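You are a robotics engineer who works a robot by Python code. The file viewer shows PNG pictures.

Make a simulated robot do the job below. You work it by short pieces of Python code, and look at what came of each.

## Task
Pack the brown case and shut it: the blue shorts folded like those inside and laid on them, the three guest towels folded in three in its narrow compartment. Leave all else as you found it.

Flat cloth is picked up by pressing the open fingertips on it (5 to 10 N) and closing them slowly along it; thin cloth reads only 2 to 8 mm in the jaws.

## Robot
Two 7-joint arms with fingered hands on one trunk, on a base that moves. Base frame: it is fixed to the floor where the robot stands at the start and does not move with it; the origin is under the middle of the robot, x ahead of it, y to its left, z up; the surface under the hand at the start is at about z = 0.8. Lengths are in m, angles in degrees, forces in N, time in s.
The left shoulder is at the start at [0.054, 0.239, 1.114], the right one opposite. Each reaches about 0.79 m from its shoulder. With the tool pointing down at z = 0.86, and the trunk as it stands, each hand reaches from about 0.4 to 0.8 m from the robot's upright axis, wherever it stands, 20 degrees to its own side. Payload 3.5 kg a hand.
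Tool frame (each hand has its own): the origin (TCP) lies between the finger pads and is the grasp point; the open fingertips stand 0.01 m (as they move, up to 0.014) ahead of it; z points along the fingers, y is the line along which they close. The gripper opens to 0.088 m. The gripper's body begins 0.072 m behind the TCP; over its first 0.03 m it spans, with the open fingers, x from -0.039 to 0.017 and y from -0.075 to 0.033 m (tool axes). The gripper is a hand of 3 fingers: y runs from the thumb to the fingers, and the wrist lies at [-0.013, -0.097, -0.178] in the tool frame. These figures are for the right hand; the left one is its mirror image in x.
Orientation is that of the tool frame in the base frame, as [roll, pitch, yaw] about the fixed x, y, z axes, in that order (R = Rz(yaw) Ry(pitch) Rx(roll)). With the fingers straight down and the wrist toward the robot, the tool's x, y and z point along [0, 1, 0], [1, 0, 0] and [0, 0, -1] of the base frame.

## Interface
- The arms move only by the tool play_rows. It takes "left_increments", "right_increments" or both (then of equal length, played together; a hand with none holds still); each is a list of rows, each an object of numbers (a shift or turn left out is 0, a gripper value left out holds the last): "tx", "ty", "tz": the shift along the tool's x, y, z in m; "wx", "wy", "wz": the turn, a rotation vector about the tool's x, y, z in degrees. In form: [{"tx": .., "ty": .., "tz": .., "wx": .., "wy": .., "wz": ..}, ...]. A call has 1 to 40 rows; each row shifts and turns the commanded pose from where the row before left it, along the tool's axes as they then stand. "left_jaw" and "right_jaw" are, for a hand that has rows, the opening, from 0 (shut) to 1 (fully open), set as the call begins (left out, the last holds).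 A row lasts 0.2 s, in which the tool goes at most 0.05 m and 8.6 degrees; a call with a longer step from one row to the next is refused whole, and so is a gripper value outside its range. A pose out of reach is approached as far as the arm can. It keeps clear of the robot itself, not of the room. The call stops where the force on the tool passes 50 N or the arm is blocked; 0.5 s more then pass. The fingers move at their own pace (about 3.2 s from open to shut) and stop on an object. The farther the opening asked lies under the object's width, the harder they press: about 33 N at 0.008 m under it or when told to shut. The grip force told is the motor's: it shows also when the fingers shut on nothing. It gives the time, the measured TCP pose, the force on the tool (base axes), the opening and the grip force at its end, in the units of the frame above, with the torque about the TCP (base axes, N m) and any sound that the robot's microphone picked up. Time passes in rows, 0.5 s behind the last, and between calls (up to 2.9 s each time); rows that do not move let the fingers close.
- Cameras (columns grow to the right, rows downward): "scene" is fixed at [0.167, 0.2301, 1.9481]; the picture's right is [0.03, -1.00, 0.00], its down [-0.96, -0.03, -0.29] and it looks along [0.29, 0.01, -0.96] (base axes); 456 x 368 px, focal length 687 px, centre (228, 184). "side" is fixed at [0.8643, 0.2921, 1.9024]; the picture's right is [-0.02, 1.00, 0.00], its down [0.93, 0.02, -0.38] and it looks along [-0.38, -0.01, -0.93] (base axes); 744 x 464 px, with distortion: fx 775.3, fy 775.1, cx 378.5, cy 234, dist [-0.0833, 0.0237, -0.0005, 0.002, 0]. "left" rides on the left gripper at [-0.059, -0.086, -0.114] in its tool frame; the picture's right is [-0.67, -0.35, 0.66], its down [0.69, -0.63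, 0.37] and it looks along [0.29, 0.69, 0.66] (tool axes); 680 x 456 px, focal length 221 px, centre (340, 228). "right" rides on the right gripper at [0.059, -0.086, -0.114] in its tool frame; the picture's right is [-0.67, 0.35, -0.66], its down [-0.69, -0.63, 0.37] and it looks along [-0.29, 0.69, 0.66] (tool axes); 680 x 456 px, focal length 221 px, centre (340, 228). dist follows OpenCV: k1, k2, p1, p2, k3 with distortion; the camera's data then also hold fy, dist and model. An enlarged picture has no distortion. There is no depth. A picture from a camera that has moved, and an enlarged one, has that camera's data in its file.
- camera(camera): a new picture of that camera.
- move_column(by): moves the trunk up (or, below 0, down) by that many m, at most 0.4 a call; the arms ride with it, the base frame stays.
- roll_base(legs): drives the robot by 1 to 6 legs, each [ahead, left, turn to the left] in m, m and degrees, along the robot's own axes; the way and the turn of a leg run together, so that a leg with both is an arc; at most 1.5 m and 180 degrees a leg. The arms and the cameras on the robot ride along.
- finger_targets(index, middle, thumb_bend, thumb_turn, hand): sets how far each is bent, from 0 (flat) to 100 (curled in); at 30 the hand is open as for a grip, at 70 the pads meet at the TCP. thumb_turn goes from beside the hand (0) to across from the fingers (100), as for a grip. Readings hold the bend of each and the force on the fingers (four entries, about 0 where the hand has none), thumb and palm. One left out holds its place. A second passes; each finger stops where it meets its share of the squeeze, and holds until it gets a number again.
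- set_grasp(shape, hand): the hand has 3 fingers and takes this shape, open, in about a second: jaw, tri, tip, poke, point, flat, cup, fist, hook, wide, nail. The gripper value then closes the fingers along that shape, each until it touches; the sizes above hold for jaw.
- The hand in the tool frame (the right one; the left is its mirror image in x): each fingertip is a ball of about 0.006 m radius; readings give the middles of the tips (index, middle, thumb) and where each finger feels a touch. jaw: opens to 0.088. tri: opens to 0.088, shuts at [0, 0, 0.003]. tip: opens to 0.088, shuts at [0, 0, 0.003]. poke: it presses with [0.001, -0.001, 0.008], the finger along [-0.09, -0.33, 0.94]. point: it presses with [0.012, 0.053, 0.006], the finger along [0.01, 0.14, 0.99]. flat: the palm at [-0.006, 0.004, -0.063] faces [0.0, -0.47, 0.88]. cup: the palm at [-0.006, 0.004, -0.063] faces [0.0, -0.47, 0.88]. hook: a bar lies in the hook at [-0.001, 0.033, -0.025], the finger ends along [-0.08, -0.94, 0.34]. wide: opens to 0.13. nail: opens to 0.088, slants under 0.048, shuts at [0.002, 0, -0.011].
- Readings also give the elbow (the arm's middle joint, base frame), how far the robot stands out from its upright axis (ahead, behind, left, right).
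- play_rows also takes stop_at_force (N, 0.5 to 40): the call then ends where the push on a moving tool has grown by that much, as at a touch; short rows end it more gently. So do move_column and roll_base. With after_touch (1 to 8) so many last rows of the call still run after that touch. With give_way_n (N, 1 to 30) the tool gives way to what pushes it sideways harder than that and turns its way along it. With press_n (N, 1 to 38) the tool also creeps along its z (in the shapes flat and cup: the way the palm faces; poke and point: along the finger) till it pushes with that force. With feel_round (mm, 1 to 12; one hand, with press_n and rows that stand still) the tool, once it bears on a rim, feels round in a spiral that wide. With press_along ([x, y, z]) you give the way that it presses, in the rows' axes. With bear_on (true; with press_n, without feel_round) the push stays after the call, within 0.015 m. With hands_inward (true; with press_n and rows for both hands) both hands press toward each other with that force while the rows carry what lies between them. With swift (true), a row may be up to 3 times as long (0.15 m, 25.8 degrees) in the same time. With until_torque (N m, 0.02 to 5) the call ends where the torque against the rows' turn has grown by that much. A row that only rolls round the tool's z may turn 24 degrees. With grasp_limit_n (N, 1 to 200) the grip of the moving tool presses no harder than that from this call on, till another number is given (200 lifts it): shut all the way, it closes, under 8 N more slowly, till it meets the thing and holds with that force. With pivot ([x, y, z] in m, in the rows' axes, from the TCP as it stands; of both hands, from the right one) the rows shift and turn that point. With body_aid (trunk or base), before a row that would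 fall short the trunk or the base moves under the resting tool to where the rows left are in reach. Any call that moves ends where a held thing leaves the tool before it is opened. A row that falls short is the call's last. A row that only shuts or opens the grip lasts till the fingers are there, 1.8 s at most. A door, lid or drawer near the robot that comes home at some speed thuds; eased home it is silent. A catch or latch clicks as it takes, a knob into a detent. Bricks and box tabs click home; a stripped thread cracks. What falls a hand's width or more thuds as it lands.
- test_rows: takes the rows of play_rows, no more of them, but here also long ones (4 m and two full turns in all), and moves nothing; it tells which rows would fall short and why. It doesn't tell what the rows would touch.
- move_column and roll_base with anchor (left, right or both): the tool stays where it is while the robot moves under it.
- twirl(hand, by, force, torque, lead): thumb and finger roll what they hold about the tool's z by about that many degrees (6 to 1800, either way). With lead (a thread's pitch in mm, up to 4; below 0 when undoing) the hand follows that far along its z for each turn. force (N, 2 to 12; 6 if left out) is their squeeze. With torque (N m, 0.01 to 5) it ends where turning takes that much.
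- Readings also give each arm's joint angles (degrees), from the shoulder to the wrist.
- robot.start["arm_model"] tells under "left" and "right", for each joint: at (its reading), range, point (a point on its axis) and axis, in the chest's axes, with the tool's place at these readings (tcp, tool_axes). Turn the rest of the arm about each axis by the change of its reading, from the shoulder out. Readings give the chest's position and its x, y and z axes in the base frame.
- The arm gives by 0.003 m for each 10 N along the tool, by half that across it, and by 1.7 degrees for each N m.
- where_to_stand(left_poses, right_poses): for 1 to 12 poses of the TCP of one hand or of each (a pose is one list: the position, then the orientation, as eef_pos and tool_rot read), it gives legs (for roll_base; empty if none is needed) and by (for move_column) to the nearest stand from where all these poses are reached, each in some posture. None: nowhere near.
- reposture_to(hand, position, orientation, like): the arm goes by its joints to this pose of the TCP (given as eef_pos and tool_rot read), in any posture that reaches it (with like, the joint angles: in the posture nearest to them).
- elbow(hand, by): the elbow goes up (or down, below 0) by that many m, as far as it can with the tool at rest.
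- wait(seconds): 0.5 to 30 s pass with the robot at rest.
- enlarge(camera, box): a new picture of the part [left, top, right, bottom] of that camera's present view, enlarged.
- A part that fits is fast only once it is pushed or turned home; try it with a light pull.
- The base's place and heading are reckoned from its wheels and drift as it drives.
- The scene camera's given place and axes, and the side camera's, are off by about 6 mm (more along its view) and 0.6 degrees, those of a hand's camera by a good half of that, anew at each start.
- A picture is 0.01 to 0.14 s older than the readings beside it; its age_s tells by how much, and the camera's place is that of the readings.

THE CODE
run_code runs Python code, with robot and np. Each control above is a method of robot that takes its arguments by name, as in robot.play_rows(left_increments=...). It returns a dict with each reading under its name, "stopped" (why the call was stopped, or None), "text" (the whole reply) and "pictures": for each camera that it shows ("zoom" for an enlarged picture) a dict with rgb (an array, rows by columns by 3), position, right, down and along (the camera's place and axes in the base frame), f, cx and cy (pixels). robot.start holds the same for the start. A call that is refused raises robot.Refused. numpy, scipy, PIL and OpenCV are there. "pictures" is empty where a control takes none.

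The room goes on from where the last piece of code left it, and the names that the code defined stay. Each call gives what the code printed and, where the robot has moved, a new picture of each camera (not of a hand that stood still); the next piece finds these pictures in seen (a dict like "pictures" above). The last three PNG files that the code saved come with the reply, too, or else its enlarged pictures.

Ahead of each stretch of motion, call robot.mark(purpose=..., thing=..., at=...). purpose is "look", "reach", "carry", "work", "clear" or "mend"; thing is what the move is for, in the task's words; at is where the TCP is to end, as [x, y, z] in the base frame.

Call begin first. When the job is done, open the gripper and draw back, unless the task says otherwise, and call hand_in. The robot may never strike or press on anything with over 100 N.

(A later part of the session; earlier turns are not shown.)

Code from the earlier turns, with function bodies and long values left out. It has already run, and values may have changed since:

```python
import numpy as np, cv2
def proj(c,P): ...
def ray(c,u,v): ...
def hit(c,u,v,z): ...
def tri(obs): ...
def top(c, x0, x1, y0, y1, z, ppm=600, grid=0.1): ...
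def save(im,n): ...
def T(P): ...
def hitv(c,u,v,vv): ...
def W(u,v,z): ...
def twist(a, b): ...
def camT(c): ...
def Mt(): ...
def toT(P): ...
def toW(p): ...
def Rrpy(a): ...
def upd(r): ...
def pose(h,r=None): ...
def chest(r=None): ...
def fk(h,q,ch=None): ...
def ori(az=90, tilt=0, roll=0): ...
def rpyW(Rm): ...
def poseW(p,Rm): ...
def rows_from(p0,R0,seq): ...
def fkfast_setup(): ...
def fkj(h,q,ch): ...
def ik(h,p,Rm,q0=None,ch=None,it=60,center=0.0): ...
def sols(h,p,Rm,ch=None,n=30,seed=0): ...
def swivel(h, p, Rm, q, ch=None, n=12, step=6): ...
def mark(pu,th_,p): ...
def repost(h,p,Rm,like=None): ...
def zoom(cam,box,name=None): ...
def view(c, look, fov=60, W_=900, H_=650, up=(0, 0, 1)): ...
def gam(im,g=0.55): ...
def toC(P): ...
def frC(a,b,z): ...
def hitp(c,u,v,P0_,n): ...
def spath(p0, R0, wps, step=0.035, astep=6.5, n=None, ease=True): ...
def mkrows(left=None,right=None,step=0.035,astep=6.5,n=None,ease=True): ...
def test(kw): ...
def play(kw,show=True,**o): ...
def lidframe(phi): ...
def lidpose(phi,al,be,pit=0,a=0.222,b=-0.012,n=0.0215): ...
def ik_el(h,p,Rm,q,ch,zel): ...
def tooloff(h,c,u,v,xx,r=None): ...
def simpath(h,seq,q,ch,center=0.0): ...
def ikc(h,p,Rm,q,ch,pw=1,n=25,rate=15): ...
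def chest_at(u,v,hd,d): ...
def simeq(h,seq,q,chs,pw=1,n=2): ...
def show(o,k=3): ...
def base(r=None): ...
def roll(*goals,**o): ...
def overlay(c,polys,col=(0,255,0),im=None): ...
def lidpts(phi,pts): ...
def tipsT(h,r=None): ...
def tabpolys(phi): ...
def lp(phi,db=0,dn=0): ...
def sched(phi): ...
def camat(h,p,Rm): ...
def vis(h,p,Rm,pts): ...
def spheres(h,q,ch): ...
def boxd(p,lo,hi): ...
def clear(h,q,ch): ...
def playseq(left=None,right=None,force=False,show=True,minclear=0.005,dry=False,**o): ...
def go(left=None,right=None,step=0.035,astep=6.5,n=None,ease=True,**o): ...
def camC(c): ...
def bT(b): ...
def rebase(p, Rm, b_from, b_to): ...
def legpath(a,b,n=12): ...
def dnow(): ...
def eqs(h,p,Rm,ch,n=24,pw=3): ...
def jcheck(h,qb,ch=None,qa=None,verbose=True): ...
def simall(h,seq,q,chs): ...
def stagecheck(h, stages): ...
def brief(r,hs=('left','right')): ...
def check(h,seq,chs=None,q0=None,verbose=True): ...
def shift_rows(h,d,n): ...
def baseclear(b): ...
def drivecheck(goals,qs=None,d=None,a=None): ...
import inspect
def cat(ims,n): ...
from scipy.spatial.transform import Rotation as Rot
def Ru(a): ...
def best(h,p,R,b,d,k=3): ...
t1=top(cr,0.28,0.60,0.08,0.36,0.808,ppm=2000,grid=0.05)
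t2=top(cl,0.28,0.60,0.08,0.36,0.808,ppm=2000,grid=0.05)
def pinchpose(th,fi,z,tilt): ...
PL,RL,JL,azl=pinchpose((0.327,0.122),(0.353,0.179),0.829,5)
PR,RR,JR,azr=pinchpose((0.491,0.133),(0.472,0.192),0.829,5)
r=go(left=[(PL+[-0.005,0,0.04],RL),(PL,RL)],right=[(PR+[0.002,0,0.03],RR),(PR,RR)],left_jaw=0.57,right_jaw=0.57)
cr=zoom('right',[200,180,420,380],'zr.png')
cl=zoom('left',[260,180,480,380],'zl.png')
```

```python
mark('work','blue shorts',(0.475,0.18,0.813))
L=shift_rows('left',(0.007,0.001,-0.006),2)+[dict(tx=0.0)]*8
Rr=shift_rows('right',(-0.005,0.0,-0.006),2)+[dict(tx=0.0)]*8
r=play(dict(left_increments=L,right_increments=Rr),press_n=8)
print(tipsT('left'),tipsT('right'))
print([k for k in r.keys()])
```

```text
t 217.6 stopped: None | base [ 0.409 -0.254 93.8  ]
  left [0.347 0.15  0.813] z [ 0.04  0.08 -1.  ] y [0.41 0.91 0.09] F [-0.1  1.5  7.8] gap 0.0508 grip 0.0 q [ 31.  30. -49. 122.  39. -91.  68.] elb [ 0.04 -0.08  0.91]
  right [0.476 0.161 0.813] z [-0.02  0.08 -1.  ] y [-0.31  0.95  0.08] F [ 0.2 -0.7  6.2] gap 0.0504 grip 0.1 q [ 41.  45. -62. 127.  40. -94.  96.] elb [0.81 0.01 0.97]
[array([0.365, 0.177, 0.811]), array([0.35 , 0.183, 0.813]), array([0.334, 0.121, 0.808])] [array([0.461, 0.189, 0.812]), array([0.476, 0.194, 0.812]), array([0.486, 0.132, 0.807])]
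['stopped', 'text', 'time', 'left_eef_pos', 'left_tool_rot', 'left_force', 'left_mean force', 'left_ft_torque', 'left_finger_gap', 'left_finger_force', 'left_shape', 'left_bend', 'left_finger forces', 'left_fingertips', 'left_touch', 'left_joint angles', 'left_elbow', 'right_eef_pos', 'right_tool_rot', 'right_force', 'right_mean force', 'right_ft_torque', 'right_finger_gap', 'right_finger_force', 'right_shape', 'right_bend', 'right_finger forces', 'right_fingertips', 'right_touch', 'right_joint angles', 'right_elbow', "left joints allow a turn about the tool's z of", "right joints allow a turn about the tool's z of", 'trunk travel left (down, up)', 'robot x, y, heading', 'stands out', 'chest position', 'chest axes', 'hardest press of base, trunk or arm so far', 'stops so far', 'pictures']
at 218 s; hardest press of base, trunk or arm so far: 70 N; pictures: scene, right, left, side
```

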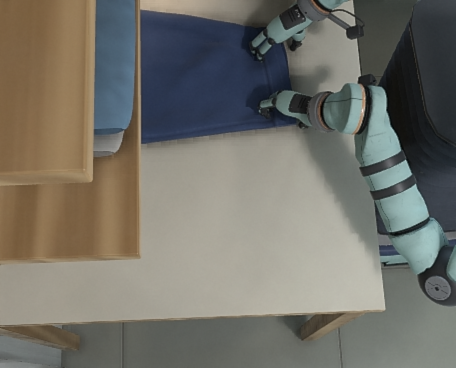

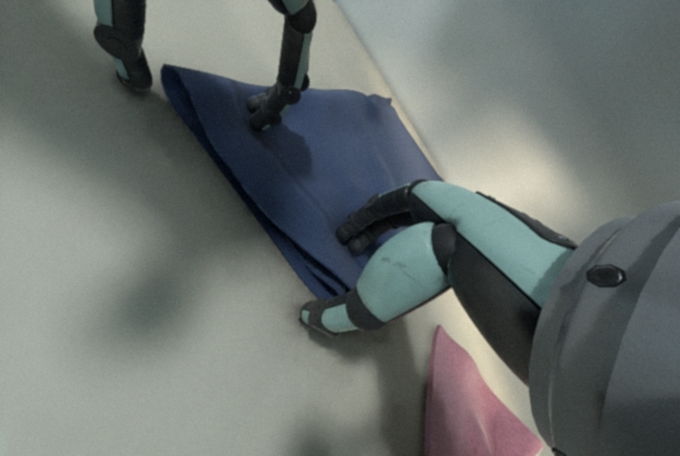

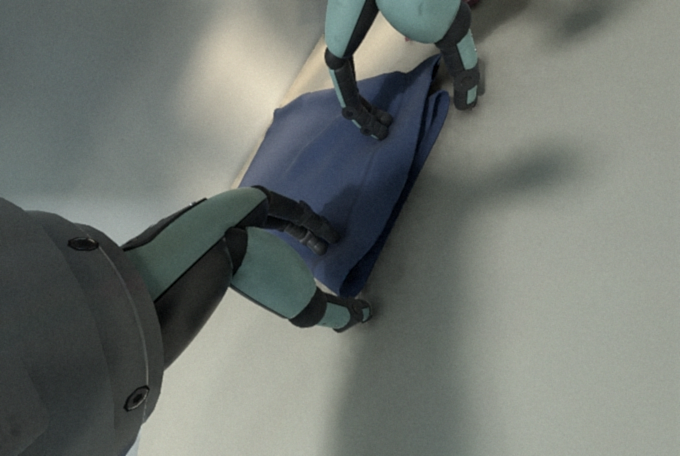

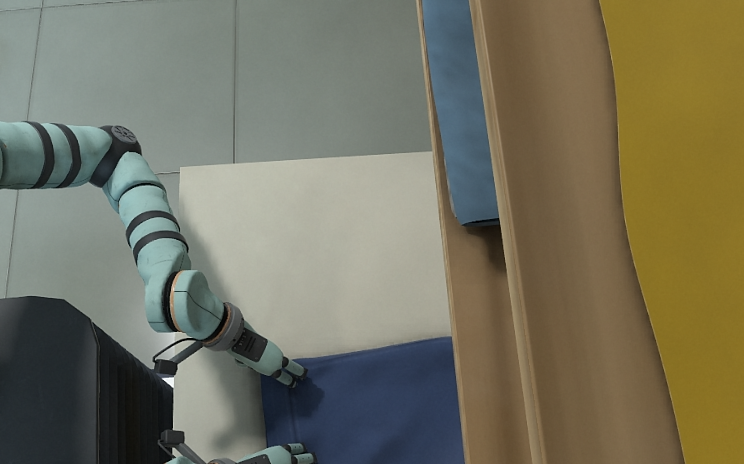

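```python
def fwd(h,dist,dz,n):
    y=pose(h)[1][:,1].copy();y[2]=0;y/=np.linalg.norm(y)
    return shift_rows(h,y*dist+[0,0,dz],n)
L=fwd('left',0.021,-0.001,11)+[dict(tx=0.0)]*4
Rr=fwd('right',0.021,-0.001,11)+[dict(tx=0.0)]*4
r=play(dict(left_increments=L,right_increments=Rr),press_n=8,left_jaw=0.0,right_jaw=0.0)
print(tipsT('left'),tipsT('right'))
cr=zoom('right',[230,150,430,350],'zr.png')
cl=zoom('left',[250,150,450,350],'zl.png')
cat([cl['rgb'],cr['rgb']],'t.png')
```

```text
t 221.1 stopped: None | base [ 0.409 -0.254 93.8  ]
  left [0.358 0.172 0.815] z [ 0.04  0.09 -1.  ] y [0.41 0.91 0.1 ] F [4.8 9.1 9.9] gap 0.0 grip 24.7 q [ 34.  28. -49. 118.  40. -89.  66.] elb [ 0.05 -0.06  0.92]
  right [0.47  0.181 0.813] z [-0.03  0.08 -1.  ] y [-0.31  0.95  0.08] F [ 0.6 -1.8  7.8] gap 0.0023 grip 24.4 q [ 43.  44. -61. 123.  41. -92.  94.] elb [0.8  0.02 0.98]
[array([0.362, 0.167, 0.812]), array([0.35 , 0.175, 0.812]), array([0.352, 0.157, 0.811])] [array([0.464, 0.188, 0.812]), array([0.476, 0.191, 0.812]), array([0.473, 0.177, 0.811])]
at 221 s; hardest press of base, trunk or arm so far: 70 N; pictures: scene, right, left, side, zr.png, zl.png, t.png
```

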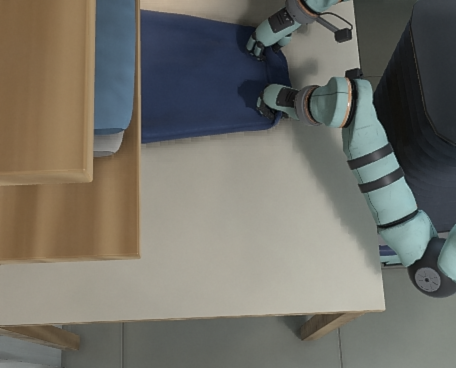

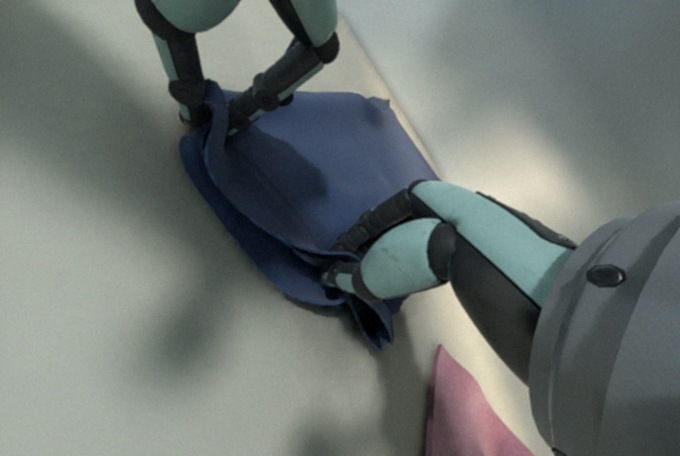

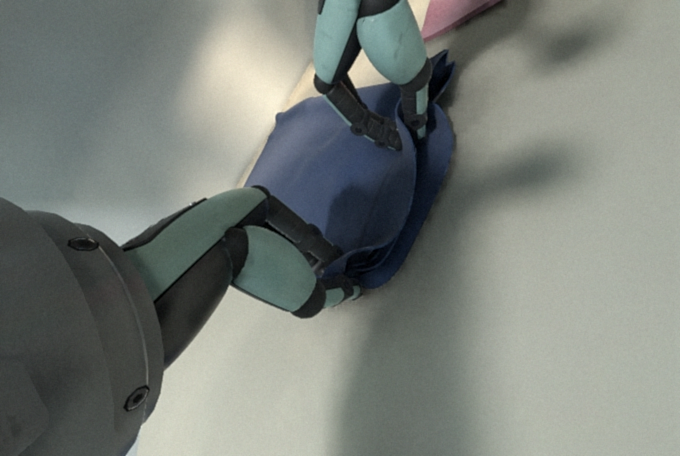

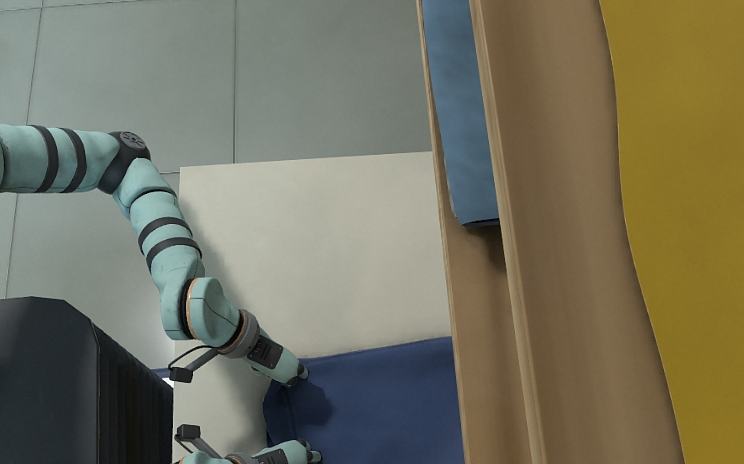

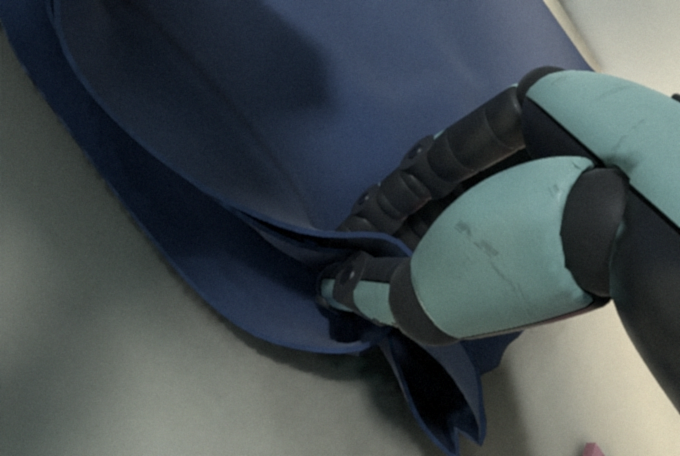

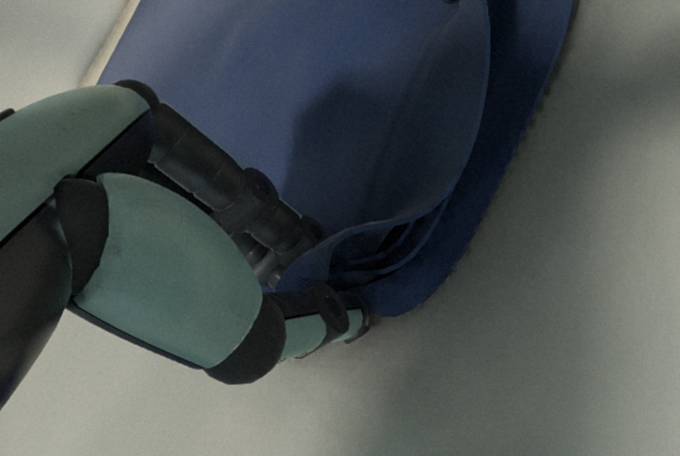

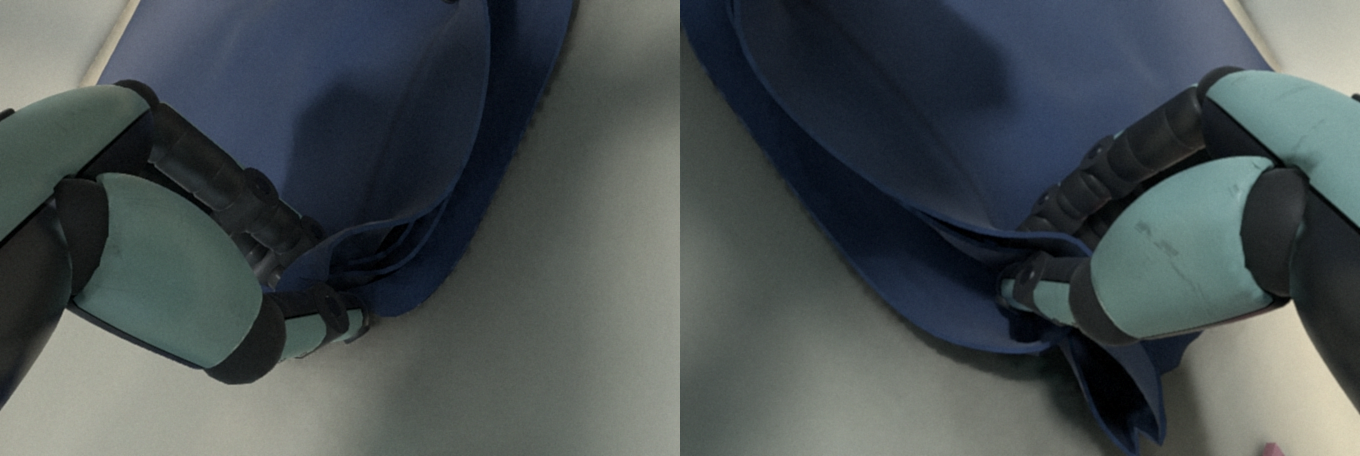

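```python
pl,Rl=pose('left');pr,Rr_=pose('right')
mark('work','blue shorts',pr+[0,-0.02,0.07])
r=go(left=[(pl+[0,0,0.025],Rl),(pl+[-0.012,-0.02,0.07],Rl)],right=[(pr+[0,0,0.027],Rr_),(pr+[0.0,-0.02,0.072],Rr_)],step=0.02)
cr=zoom('right',[130,100,430,400],'zr.png')
cl=zoom('left',[250,100,550,400],'zl.png')
cat([cl['rgb'],cr['rgb']],'t.png')
```

```text
CHECK left 5 (0.04, 'elbow-table', 0, 3) q [  37.   30.  -44.  129.   53. -106.   74.] elbz [0.94, 0.95, 0.93, 0.93] err [0.0, 0.0, 0.0, 0.0]
CHECK right 5 (0.039, 'elbow-table', 4, 0) q [  45.   43.  -53.  134.   56. -110.  100.] elbz [0.88, 0.94, 0.99, 0.98] err [0.0, 0.0, 0.0, 0.0]
t 222.6 stopped: None | base [ 0.409 -0.254 93.8  ]
  left [0.345 0.15  0.88 ] z [ 0.04  0.08 -1.  ] y [0.41 0.91 0.09] F [7.6 4.6 0.9] gap 0.0 grip 25.1 q [  36.   28.  -43.  130.   53. -107.   74.] elb [ 0.05 -0.05  0.92]
  right [0.468 0.161 0.883] z [-0.03  0.08 -1.  ] y [-0.31  0.95  0.08] F [-7.6  1.4 -1. ] gap 0.0023 grip 24.9 q [  46.   45.  -55.  134.   56. -109.  102.] elb [0.8  0.03 0.99]
at 223 s; hardest press of base, trunk or arm so far: 70 N; pictures: scene, right, left, side, zr.png, zl.png, t.png
```

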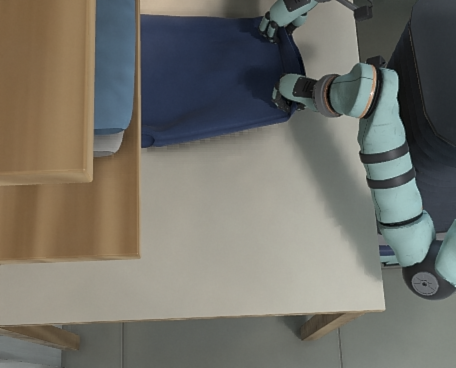

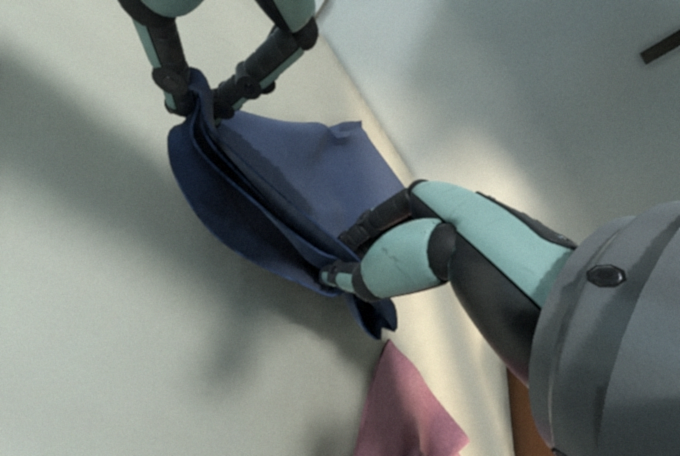

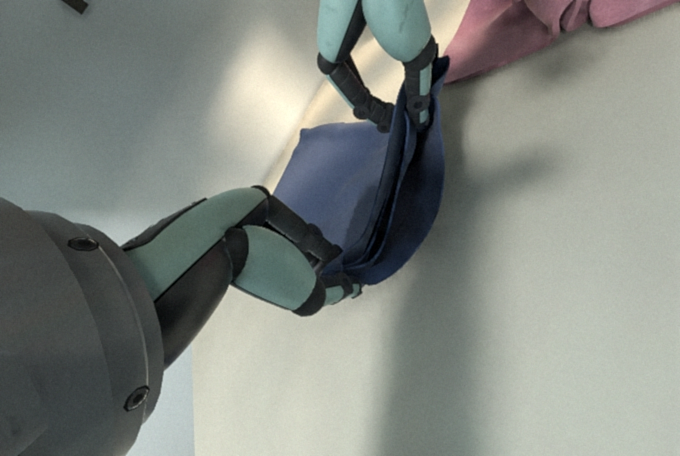

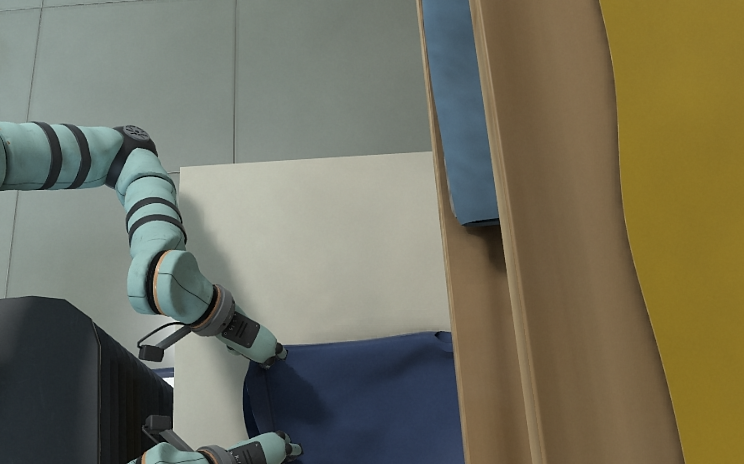

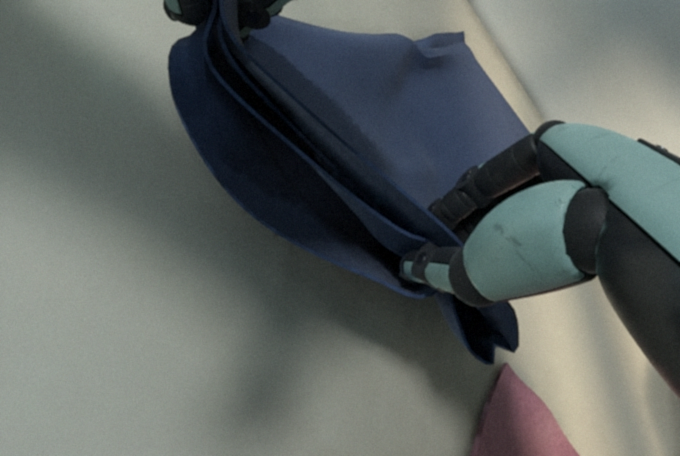

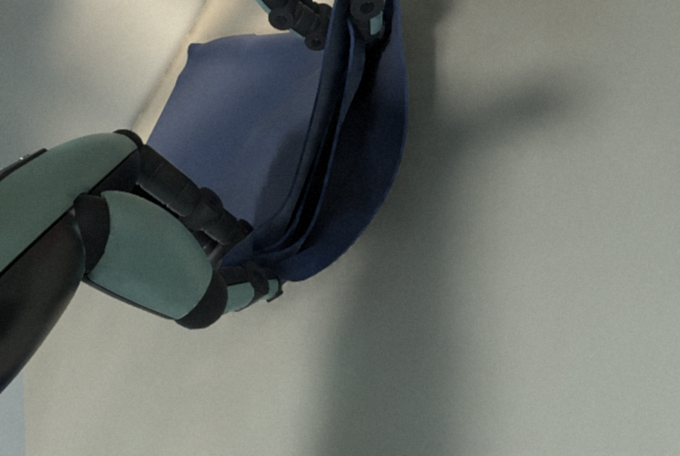

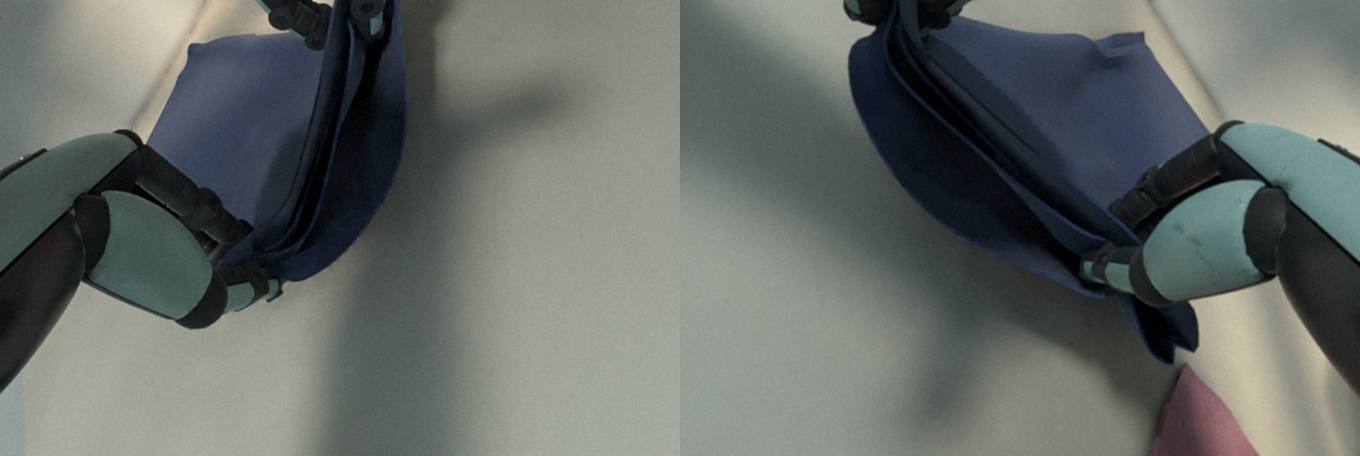

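```python
pl,Rl=pose('left');pr,Rr_=pose('right')
print(drivecheck([(0.365,-0.62,90)]))
mark('work','blue shorts',(0.45,-0.21,0.90))
r=go(left=[(pl+[0.005,-0.002,0.018],Rl)],right=[(pr+[-0.003,-0.002,0.016],Rr_)],n=2)
r=roll((0.365,-0.62,90))
s=camT(seen['side']) if False else None
```

```text
DRIVE {'left': (0.053, 'elbow-table', array([ 0.41, -0.27, 93.61])), 'right': (0.103, 'elbow-table', array([ 0.41, -0.27, 93.61]))} column 0.067 legs 0.169
0.053
CHECK left 2 (0.041, 'elbow-table', 1, 2) q [  38.   28.  -42.  131.   56. -111.   77.] elbz [0.96, 0.96, 0.93, 0.93] err [0.0, 0.0, 0.0, 0.0]
CHECK right 2 (0.072, 'elbow-table', 1, 0) q [  48.   44.  -53.  135.   60. -113.  104.] elbz [0.94, 0.99, 1.0, 0.99] err [0.0, 0.0, 0.0, 0.0]
t 223.7 stopped: None | base [ 0.409 -0.254 93.8  ]
  left [0.349 0.149 0.898] z [ 0.04  0.08 -1.  ] y [0.41 0.91 0.09] F [ 1.1  2.5 -1.4] gap 0.0 grip 25.3 q [  38.   27.  -42.  131.   57. -113.   77.] elb [ 0.06 -0.04  0.93]
  right [0.467 0.16  0.898] z [-0.03  0.08 -1.  ] y [-0.31  0.95  0.08] F [-0.4  1.6 -1.2] gap 0.0023 grip 24.8 q [  49.   45.  -54.  136.   60. -113.  105.] elb [0.79 0.04 1.  ]
t 226.5 stopped: None | base [ 0.369 -0.618 90.5  ]
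  left [ 0.333 -0.212  0.898] z [ 0.04  0.08 -1.  ] y [0.47 0.88 0.09] F [ 0.7  1.8 -1.4] gap 0.0 grip 25.0 q [  38.   27.  -42.  131.   56. -113.   77.] elb [ 0.03 -0.38  0.93]
  right [ 0.451 -0.209  0.899] z [-0.02  0.08 -1.  ] y [-0.25  0.97  0.08] F [ 0.3  3.7 -1.6] gap 0.0023 grip 24.9 q [  49.   45.  -54.  136.   60. -113.  105.] elb [ 0.77 -0.35  1.  ]
at 226 s; hardest press of base, trunk or arm so far: 70 N; pictures: scene, right, left, side
```

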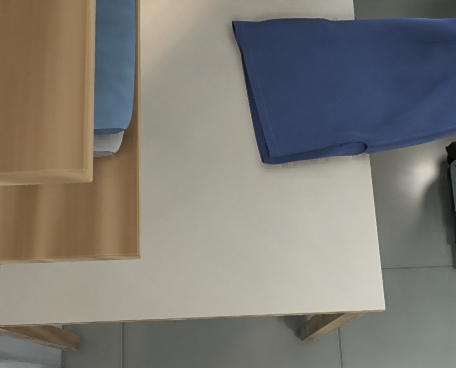

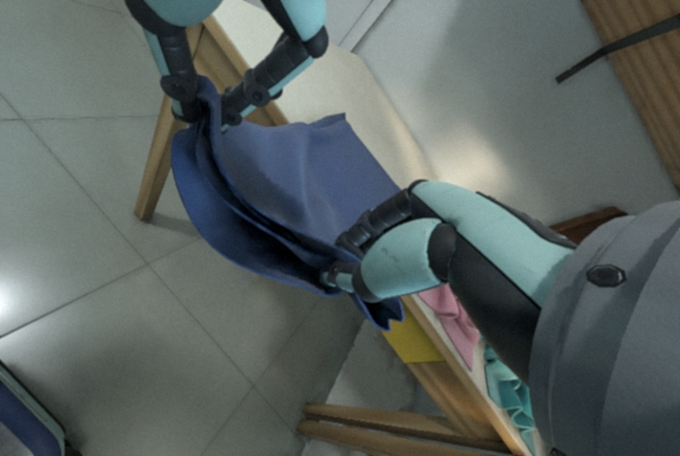

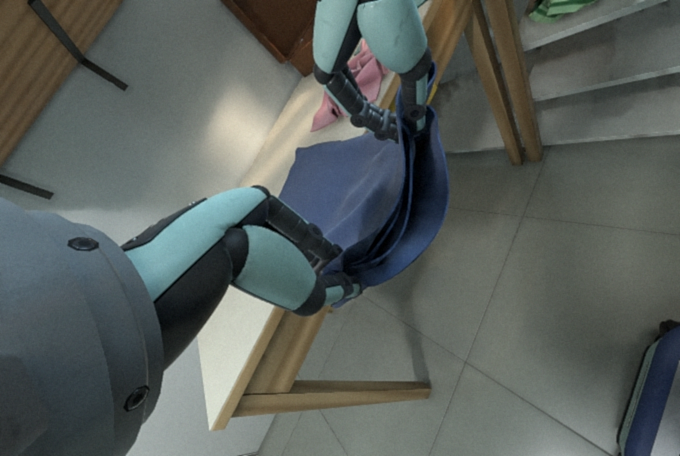

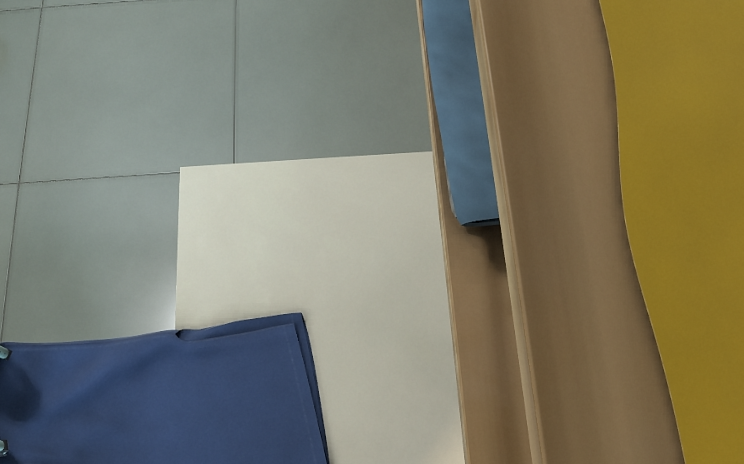

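```python
cs=camT(seen['scene']);cd=camT(seen['side'])
t1=top(cs,0.2,0.62,-0.3,0.3,0.806,ppm=1400,grid=0.05)
t2=top(cd,0.2,0.62,-0.3,0.3,0.806,ppm=1400,grid=0.05)
cat([t1,t2],'t.png')
print(tipsT('left'),tipsT('right'))
```

```text
[array([ 0.337, -0.217,  0.896]), array([ 0.324, -0.209,  0.895]), array([ 0.328, -0.226,  0.895])] [array([ 0.445, -0.203,  0.897]), array([ 0.458, -0.199,  0.898]), array([ 0.454, -0.214,  0.896])]
at 226 s; hardest press of base, trunk or arm so far: 70 N; pictures: t.png
```

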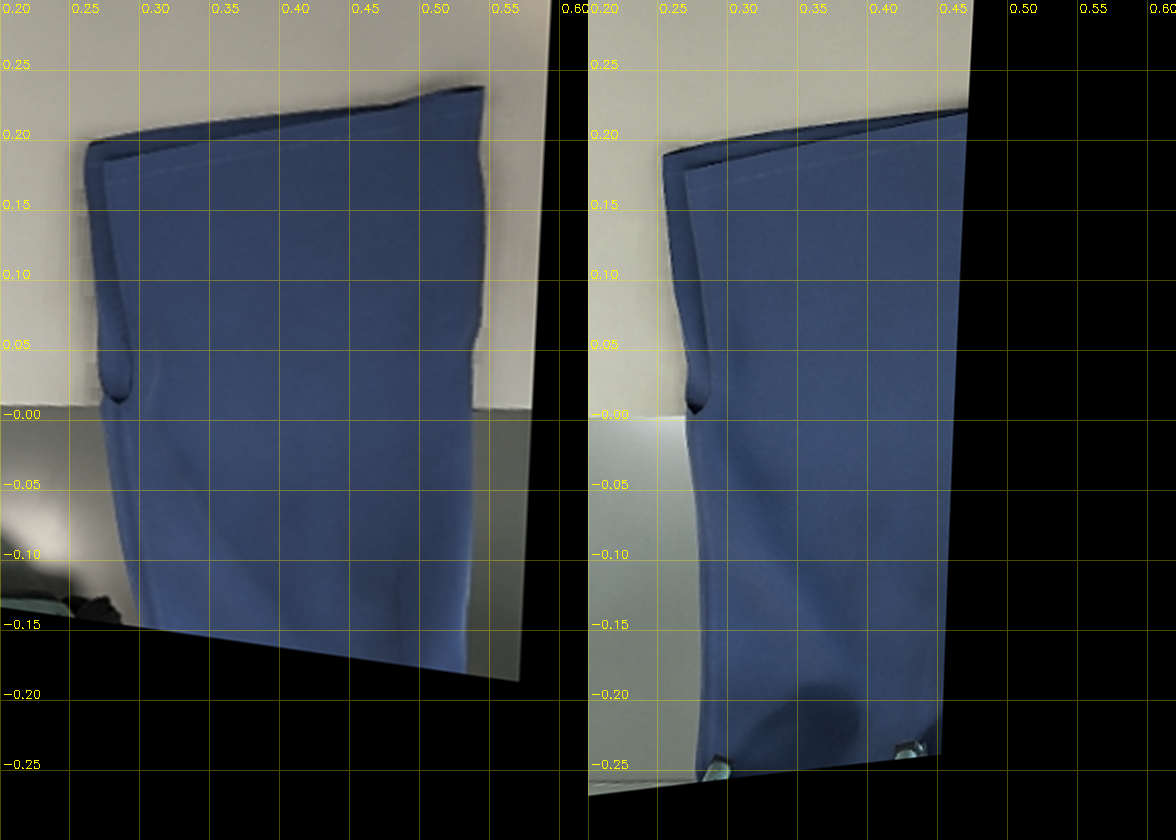

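```python
pl,Rl=pose('left');pr,Rr_=pose('right')
def Rz(a): return Rot.from_euler('z',a,degrees=True).as_matrix()
B1=(0.335,-0.35,96)
P1l=np.array([0.334,-0.212,0.962]);P1r=np.array([0.450,-0.212,0.966])
R1l=Ru(-18)@Rl;R1r=Ru(-18)@Rr_
ql,Ql=rebase(P1l,R1l,base(),B1);qr,Qr=rebase(P1r,R1r,base(),B1)
print(ql,qr)
ax=np.array([np.cos(np.radians(6)),np.sin(np.radians(6)),0])
def Ra(a,ax=ax): return Rot.from_rotvec(np.radians(a)*ax).as_matrix()
El=np.array([0.294,0.176,0.836]);Er=np.array([0.409,0.194,0.836])
REl=Ra(-22)@Ql;REr=Ra(-22)@Qr
print(REl[:,2],REr[:,2])
for h,P1,R1,q,Q,E,RE in [('left',P1l,R1l,ql,Ql,El,REl),('right',P1r,R1r,qr,Qr,Er,REr)]:
    mid=np.array([0.4*q[0]+0.6*E[0],E[1]-0.035,0.905])
    print(stagecheck(h,[('rows',[(P1,R1)]),('ride',B1),('rows',[(mid,Ra(-12)@Q),(E,RE)])])[1])
print(drivecheck([B1]))
```

```text
[ 0.381 -0.48   0.962] [ 0.496 -0.492  0.966]
[ 0.058 -0.582 -0.811] [-0.008 -0.576 -0.818]
[4, 12, 19] CHECK left 19 (0.064, 'palm-table', 18, 3) q [ 71.  13. -49.  47. 104. -94.  33.] elbz [1.02, 1.04, 1.02, 1.05] err [0.0, 0.0, 0.0, 0.0]
[(array([  66.,    7.,  -30.,   46.,   90., -104.,   35.]), array([ 0.101, -0.044,  1.021]), np.float64(0.0)), (array([ 71.,  13., -47.,  47., 103., -95.,  34.]), array([ 0.082, -0.034,  1.042]), np.float64(0.0)), (array([  65.,    5.,  -24.,   46.,   86., -107.,   35.]), array([ 0.108, -0.047,  1.016]), np.float64(0.0)), (array([ 71.,  13., -49.,  47., 104., -94.,  33.]), array([ 0.08 , -0.032,  1.045]), np.float64(0.0))]
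[4, 12, 20] CHECK right 20 (0.07, 'palm-table', 19, 3) q [ 71.  38. -65.  71. 104. -94.  72.] elbz [1.05, 1.07, 1.03, 1.08] err [0.0, 0.0, 0.0, 0.0]
[(array([  65.,   34.,  -53.,   70.,   99., -103.,   74.]), array([0.632, 0.009, 1.046]), np.float64(0.0)), (array([ 71.,  38., -64.,  71., 104., -94.,  72.]), array([0.638, 0.018, 1.074]), np.float64(0.0)), (array([  61.,   31.,  -45.,   70.,   96., -109.,   75.]), array([0.625, 0.002, 1.027]), np.float64(0.0)), (array([ 71.,  38., -65.,  71., 104., -94.,  72.]), array([0.638, 0.019, 1.075]), np.float64(0.0))]
DRIVE {'left': (0.11, 'elbow-table', array([ 0.34, -0.35, 96.  ])), 'right': (0.117, 'elbow-table', array([ 0.34, -0.35, 96.  ]))} column 0.145 legs 0.185
0.11
at 226 s; hardest press of base, trunk or arm so far: 70 N; pictures: none, as the robot has not moved
```

```python
ql,Ql=rebase(P1l,R1l,B1,base());qr,Qr=rebase(P1r,R1r,B1,base())
print(ql,qr)
mark('work','blue shorts',qr)
r=go(left=[(P1l,R1l)],right=[(P1r,R1r)],step=0.025)
r=roll(B1)
cs=camT(seen['scene']);cd=camT(seen['side'])
```

```text
[0.262 0.051 0.962] [0.377 0.062 0.966]
CHECK left 4 (0.253, 'palm-table', 0, 3) q [  57.   34.  -39.  123.   96. -122.   94.] elbz [1.14, 1.13, 0.99, 1.01] err [0.0, 0.0, 0.0, 0.0]
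CHECK right 4 (0.255, 'palm-table', 0, 0) q [  68.   49.  -51.  128.   99. -114.  109.] elbz [1.16, 1.17, 1.07, 1.09] err [0.0, 0.0, 0.0, 0.0]
t 227.8 stopped: None | base [ 0.369 -0.618 90.5  ]
  left [ 0.335 -0.211  0.962] z [ 0.04 -0.23 -0.97] y [ 0.47  0.87 -0.19] F [ 0.   0.5 -0.9] gap 0.0 grip 25.3 q [  54.   28.  -34.  123.   98. -131.   96.] elb [ 0.04 -0.32  0.99]
  right [ 0.45  -0.211  0.966] z [-0.03 -0.23 -0.97] y [-0.25  0.94 -0.22] F [-0.9  0.7 -1.1] gap 0.0023 grip 24.9 q [  65.   48.  -47.  129.  100. -119.  110.] elb [ 0.76 -0.3   1.08]
t 230.0 stopped: None | base [ 0.339 -0.35  96.1  ]
  left [0.263 0.046 0.963] z [ 0.06 -0.23 -0.97] y [ 0.38  0.9  -0.19] F [0.6 1.1 0.7] gap 0.0 grip 25.2 q [  54.   28.  -34.  123.   98. -131.   96.] elb [-0.02 -0.08  0.99]
  right [0.378 0.057 0.967] z [-0.   -0.23 -0.97] y [-0.34  0.92 -0.22] F [-0.2  1.  -0.7] gap 0.0023 grip 24.8 q [  65.   48.  -47.  129.  100. -119.  111.] elb [0.7  0.   1.08]
at 230 s; hardest press of base, trunk or arm so far: 70 N; pictures: scene, right, left, side
```

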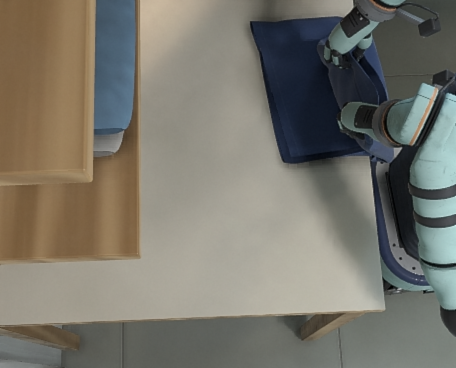

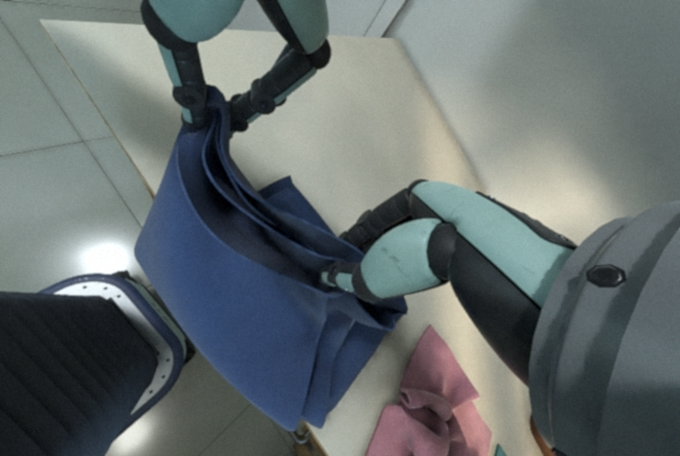

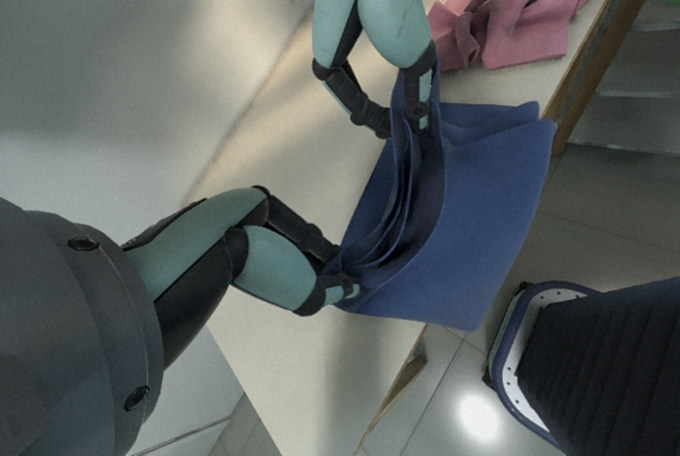

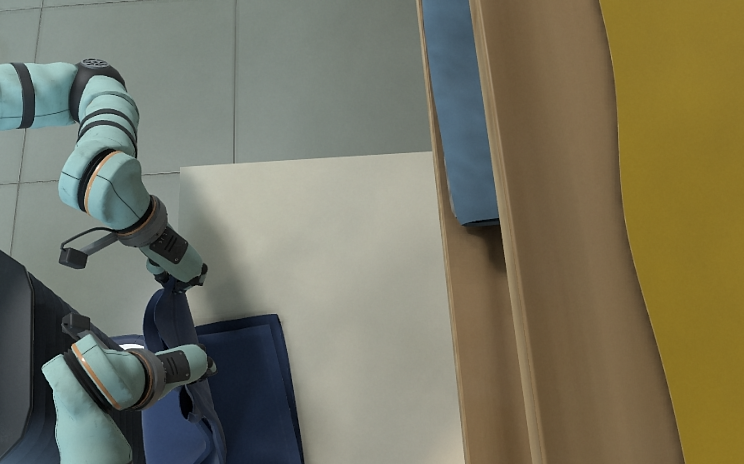

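```python
pl,Ql=pose('left');pr,Qr=pose('right')
REl=Ra(-20)@Ql;REr=Ra(-20)@Qr
Ml=np.array([0.295,0.150,0.862]);Mr=np.array([0.410,0.168,0.862])
mark('work','blue shorts',Mr)
r=go(left=[((0.283,0.105,0.925),Ra(-10)@Ql),(Ml,REl)],right=[((0.398,0.12,0.927),Ra(-10)@Qr),(Mr,REr)],step=0.025)
cs=camT(seen['scene']);cd=camT(seen['side'])
```

```text
CHECK left 8 (0.093, 'palm-table', 7, 0) q [  64.   19.  -43.   71.   96. -104.   61.] elbz [1.04, 1.06, 0.99, 1.02] err [0.0, 0.0, 0.0, 0.0]
CHECK right 8 (0.096, 'palm-table', 7, 3) q [  65.   41.  -53.   83.  104. -101.   70.] elbz [1.07, 1.09, 1.02, 1.05] err [0.0, 0.0, 0.0, 0.0]
t 232.4 stopped: None | base [ 0.339 -0.35  96.1  ]
  left [0.295 0.153 0.86 ] z [ 0.1  -0.55 -0.83] y [ 0.39  0.79 -0.47] F [-1.1  0.6  0.3] gap 0.0 grip 24.8 q [  60.   13.  -32.   71.   90. -114.   63.] elb [ 0.07 -0.06  0.99]
  right [0.41  0.17  0.859] z [ 0.03 -0.55 -0.83] y [-0.32  0.78 -0.53] F [ 0.9 -1.9  0.4] gap 0.0023 grip 24.7 q [  59.   36.  -43.   83.  101. -111.   72.] elb [ 0.66 -0.    1.03]
at 232 s; hardest press of base, trunk or arm so far: 70 N; pictures: scene, right, left, side
```

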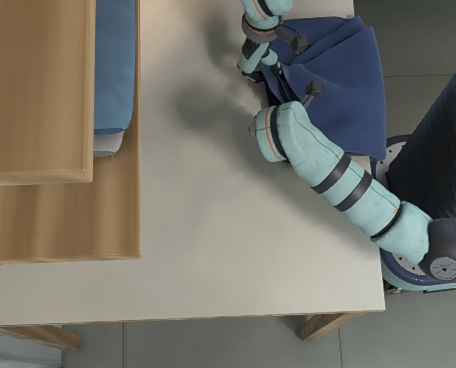

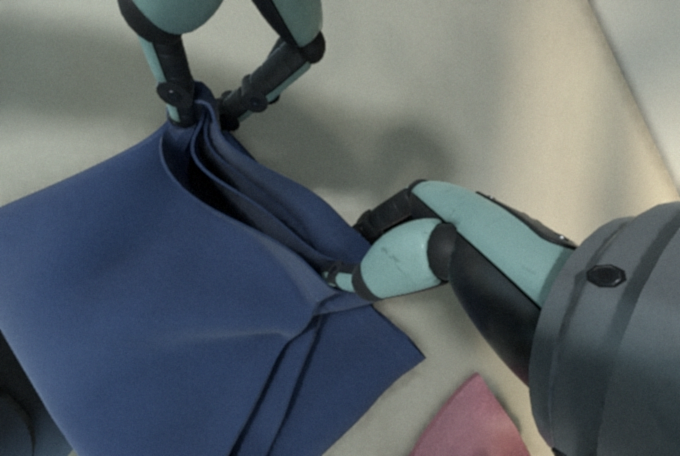

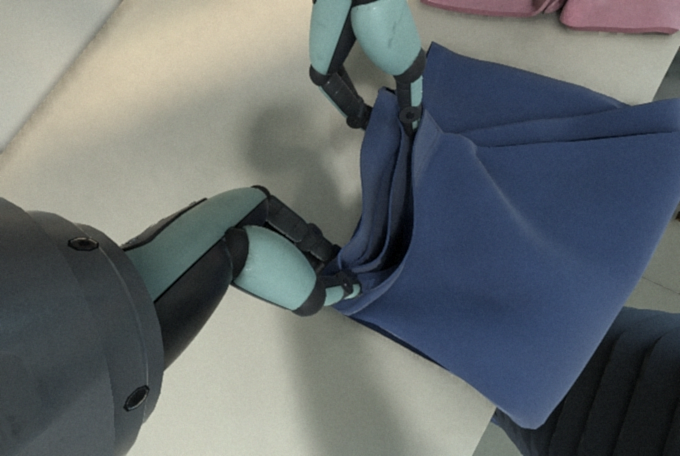

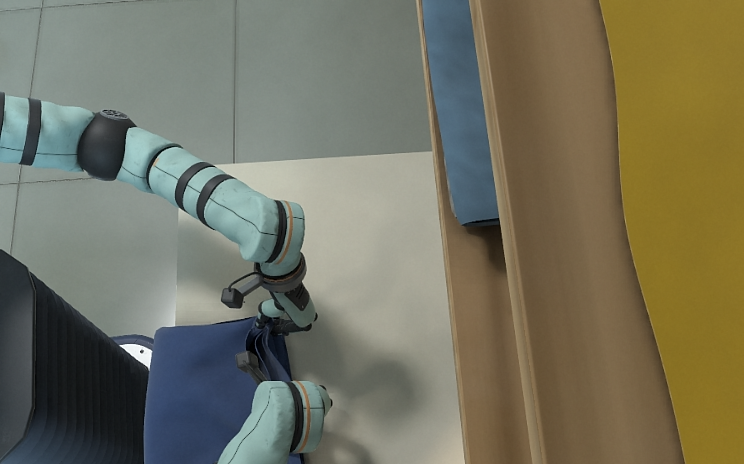

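```python
cs=camT(seen['scene']);cd=camT(seen['side']);cl=camT(seen['left']);cr=camT(seen['right'])
cat([top(c,0.2,0.62,-0.12,0.3,0.812,ppm=1000,grid=0.05) for c in (cs,cd,cl,cr)],'t.png')
```

```text
at 232 s; hardest press of base, trunk or arm so far: 70 N; pictures: t.png
```

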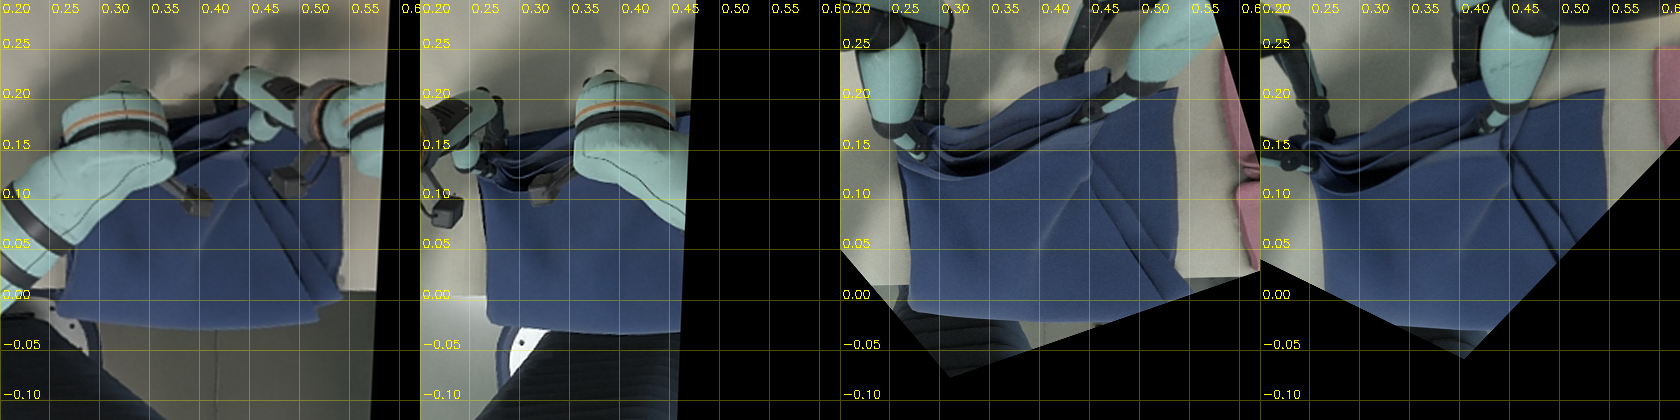

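```python
zs=zoom('scene',[230,0,410,180],'zs.png')
zd=zoom('side',[120,290,330,464],'zd.png')
zl=zoom('left',[300,20,680,456],'zl.png')
print(camT(seen['scene'])['position'] if 'position' in camT(seen['scene']) else camT(seen['scene']).keys())
print(camT(seen['side'])['position'])
```

```text
[-0.12   0.277  1.948]
[0.58  0.284 1.902]
at 233 s; hardest press of base, trunk or arm so far: 70 N; pictures: zs.png, zd.png, zl.png
```

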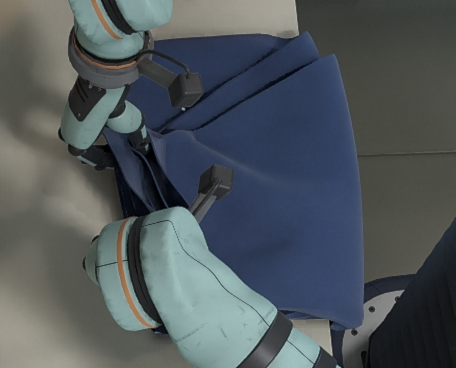

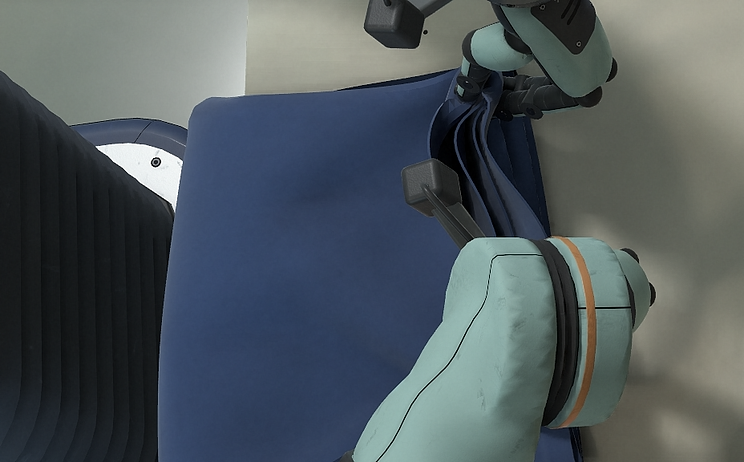

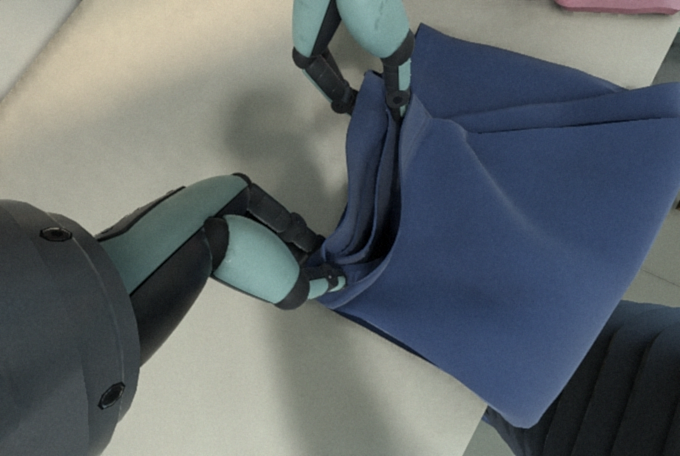

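```python
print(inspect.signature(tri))
try:
    print(tri([(zd,197,103),(zs,357,328)]))
    print(tri([(zd,197,103),(zl,533,428)]))
    print(tri([(zs,357,328),(zl,533,428)]))
except Exception as e: print(e)
print('table edge', hit(zd,246,60,0.801),hit(zs,333,350,0.801),hit(zl,476,432,0.801),hit(zl,662,55,0.801))
cl=camT(seen['left']);cr=camT(seen['right'])
```

```text
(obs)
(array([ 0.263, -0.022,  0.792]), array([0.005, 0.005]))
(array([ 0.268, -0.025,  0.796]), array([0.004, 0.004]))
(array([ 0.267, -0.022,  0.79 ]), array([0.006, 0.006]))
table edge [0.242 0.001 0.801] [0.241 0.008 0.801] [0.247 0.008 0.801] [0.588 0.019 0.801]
at 233 s; hardest press of base, trunk or arm so far: 70 N; pictures: none, as the robot has not moved
```

```python
pl,Ql=pose('left');pr,Qr=pose('right')
El=np.array([0.298,0.178,0.833]);Er=np.array([0.413,0.192,0.833])
REl=Ra(-7)@Ql;REr=Ra(-7)@Qr
mark('work','blue shorts',Er)
r=go(left=[(El,REl)],right=[(Er,REr)],step=0.015)
mark('clear','blue shorts',Er+[0,0.05,0.04])
z=[dict(tx=0.0)]*3
r=play(dict(left_increments=z,right_increments=z),left_jaw=0.25,right_jaw=0.25)
```

```text
CHECK left 3 (0.059, 'palm-table', 2, 3) q [  68.    8.  -33.   45.   92. -106.   48.] elbz [1.02, 1.04, 1.02, 1.02] err [0.0, 0.0, 0.0, 0.0]
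CHECK right 3 (0.062, 'palm-table', 2, 3) q [  64.   31.  -46.   64.  104. -109.   62.] elbz [1.04, 1.05, 1.03, 1.03] err [0.0, 0.0, 0.0, 0.0]
t 233.7 stopped: None | base [ 0.339 -0.35  96.1  ]
  left [0.298 0.178 0.833] z [ 0.11 -0.64 -0.76] y [ 0.4   0.73 -0.56] F [-0.2 -1.   0.5] gap 0.0 grip 24.6 q [  68.    7.  -30.   46.   90. -108.   49.] elb [ 0.11 -0.04  1.02]
  right [0.413 0.192 0.834] z [ 0.04 -0.65 -0.76] y [-0.31  0.71 -0.63] F [-0.3 -1.4  0.1] gap 0.0023 grip 24.9 q [  63.   30.  -44.   65.  103. -111.   63.] elb [0.62 0.01 1.03]
t 235.7 stopped: None | base [ 0.339 -0.35  96.1  ]
  left [0.298 0.178 0.833] z [ 0.11 -0.64 -0.76] y [ 0.4   0.73 -0.56] F [-0.7  1.5  1. ] gap 0.0225 grip 0.0 q [  68.    7.  -30.   47.   90. -108.   49.] elb [ 0.11 -0.04  1.02]
  right [0.413 0.193 0.834] z [ 0.04 -0.65 -0.76] y [-0.31  0.71 -0.63] F [ 0.1 -0.8  0.5] gap 0.0233 grip 0.1 q [  63.   30.  -44.   65.  103. -111.   63.] elb [0.62 0.01 1.03]
at 236 s; hardest press of base, trunk or arm so far: 70 N; pictures: scene, right, left, side
```

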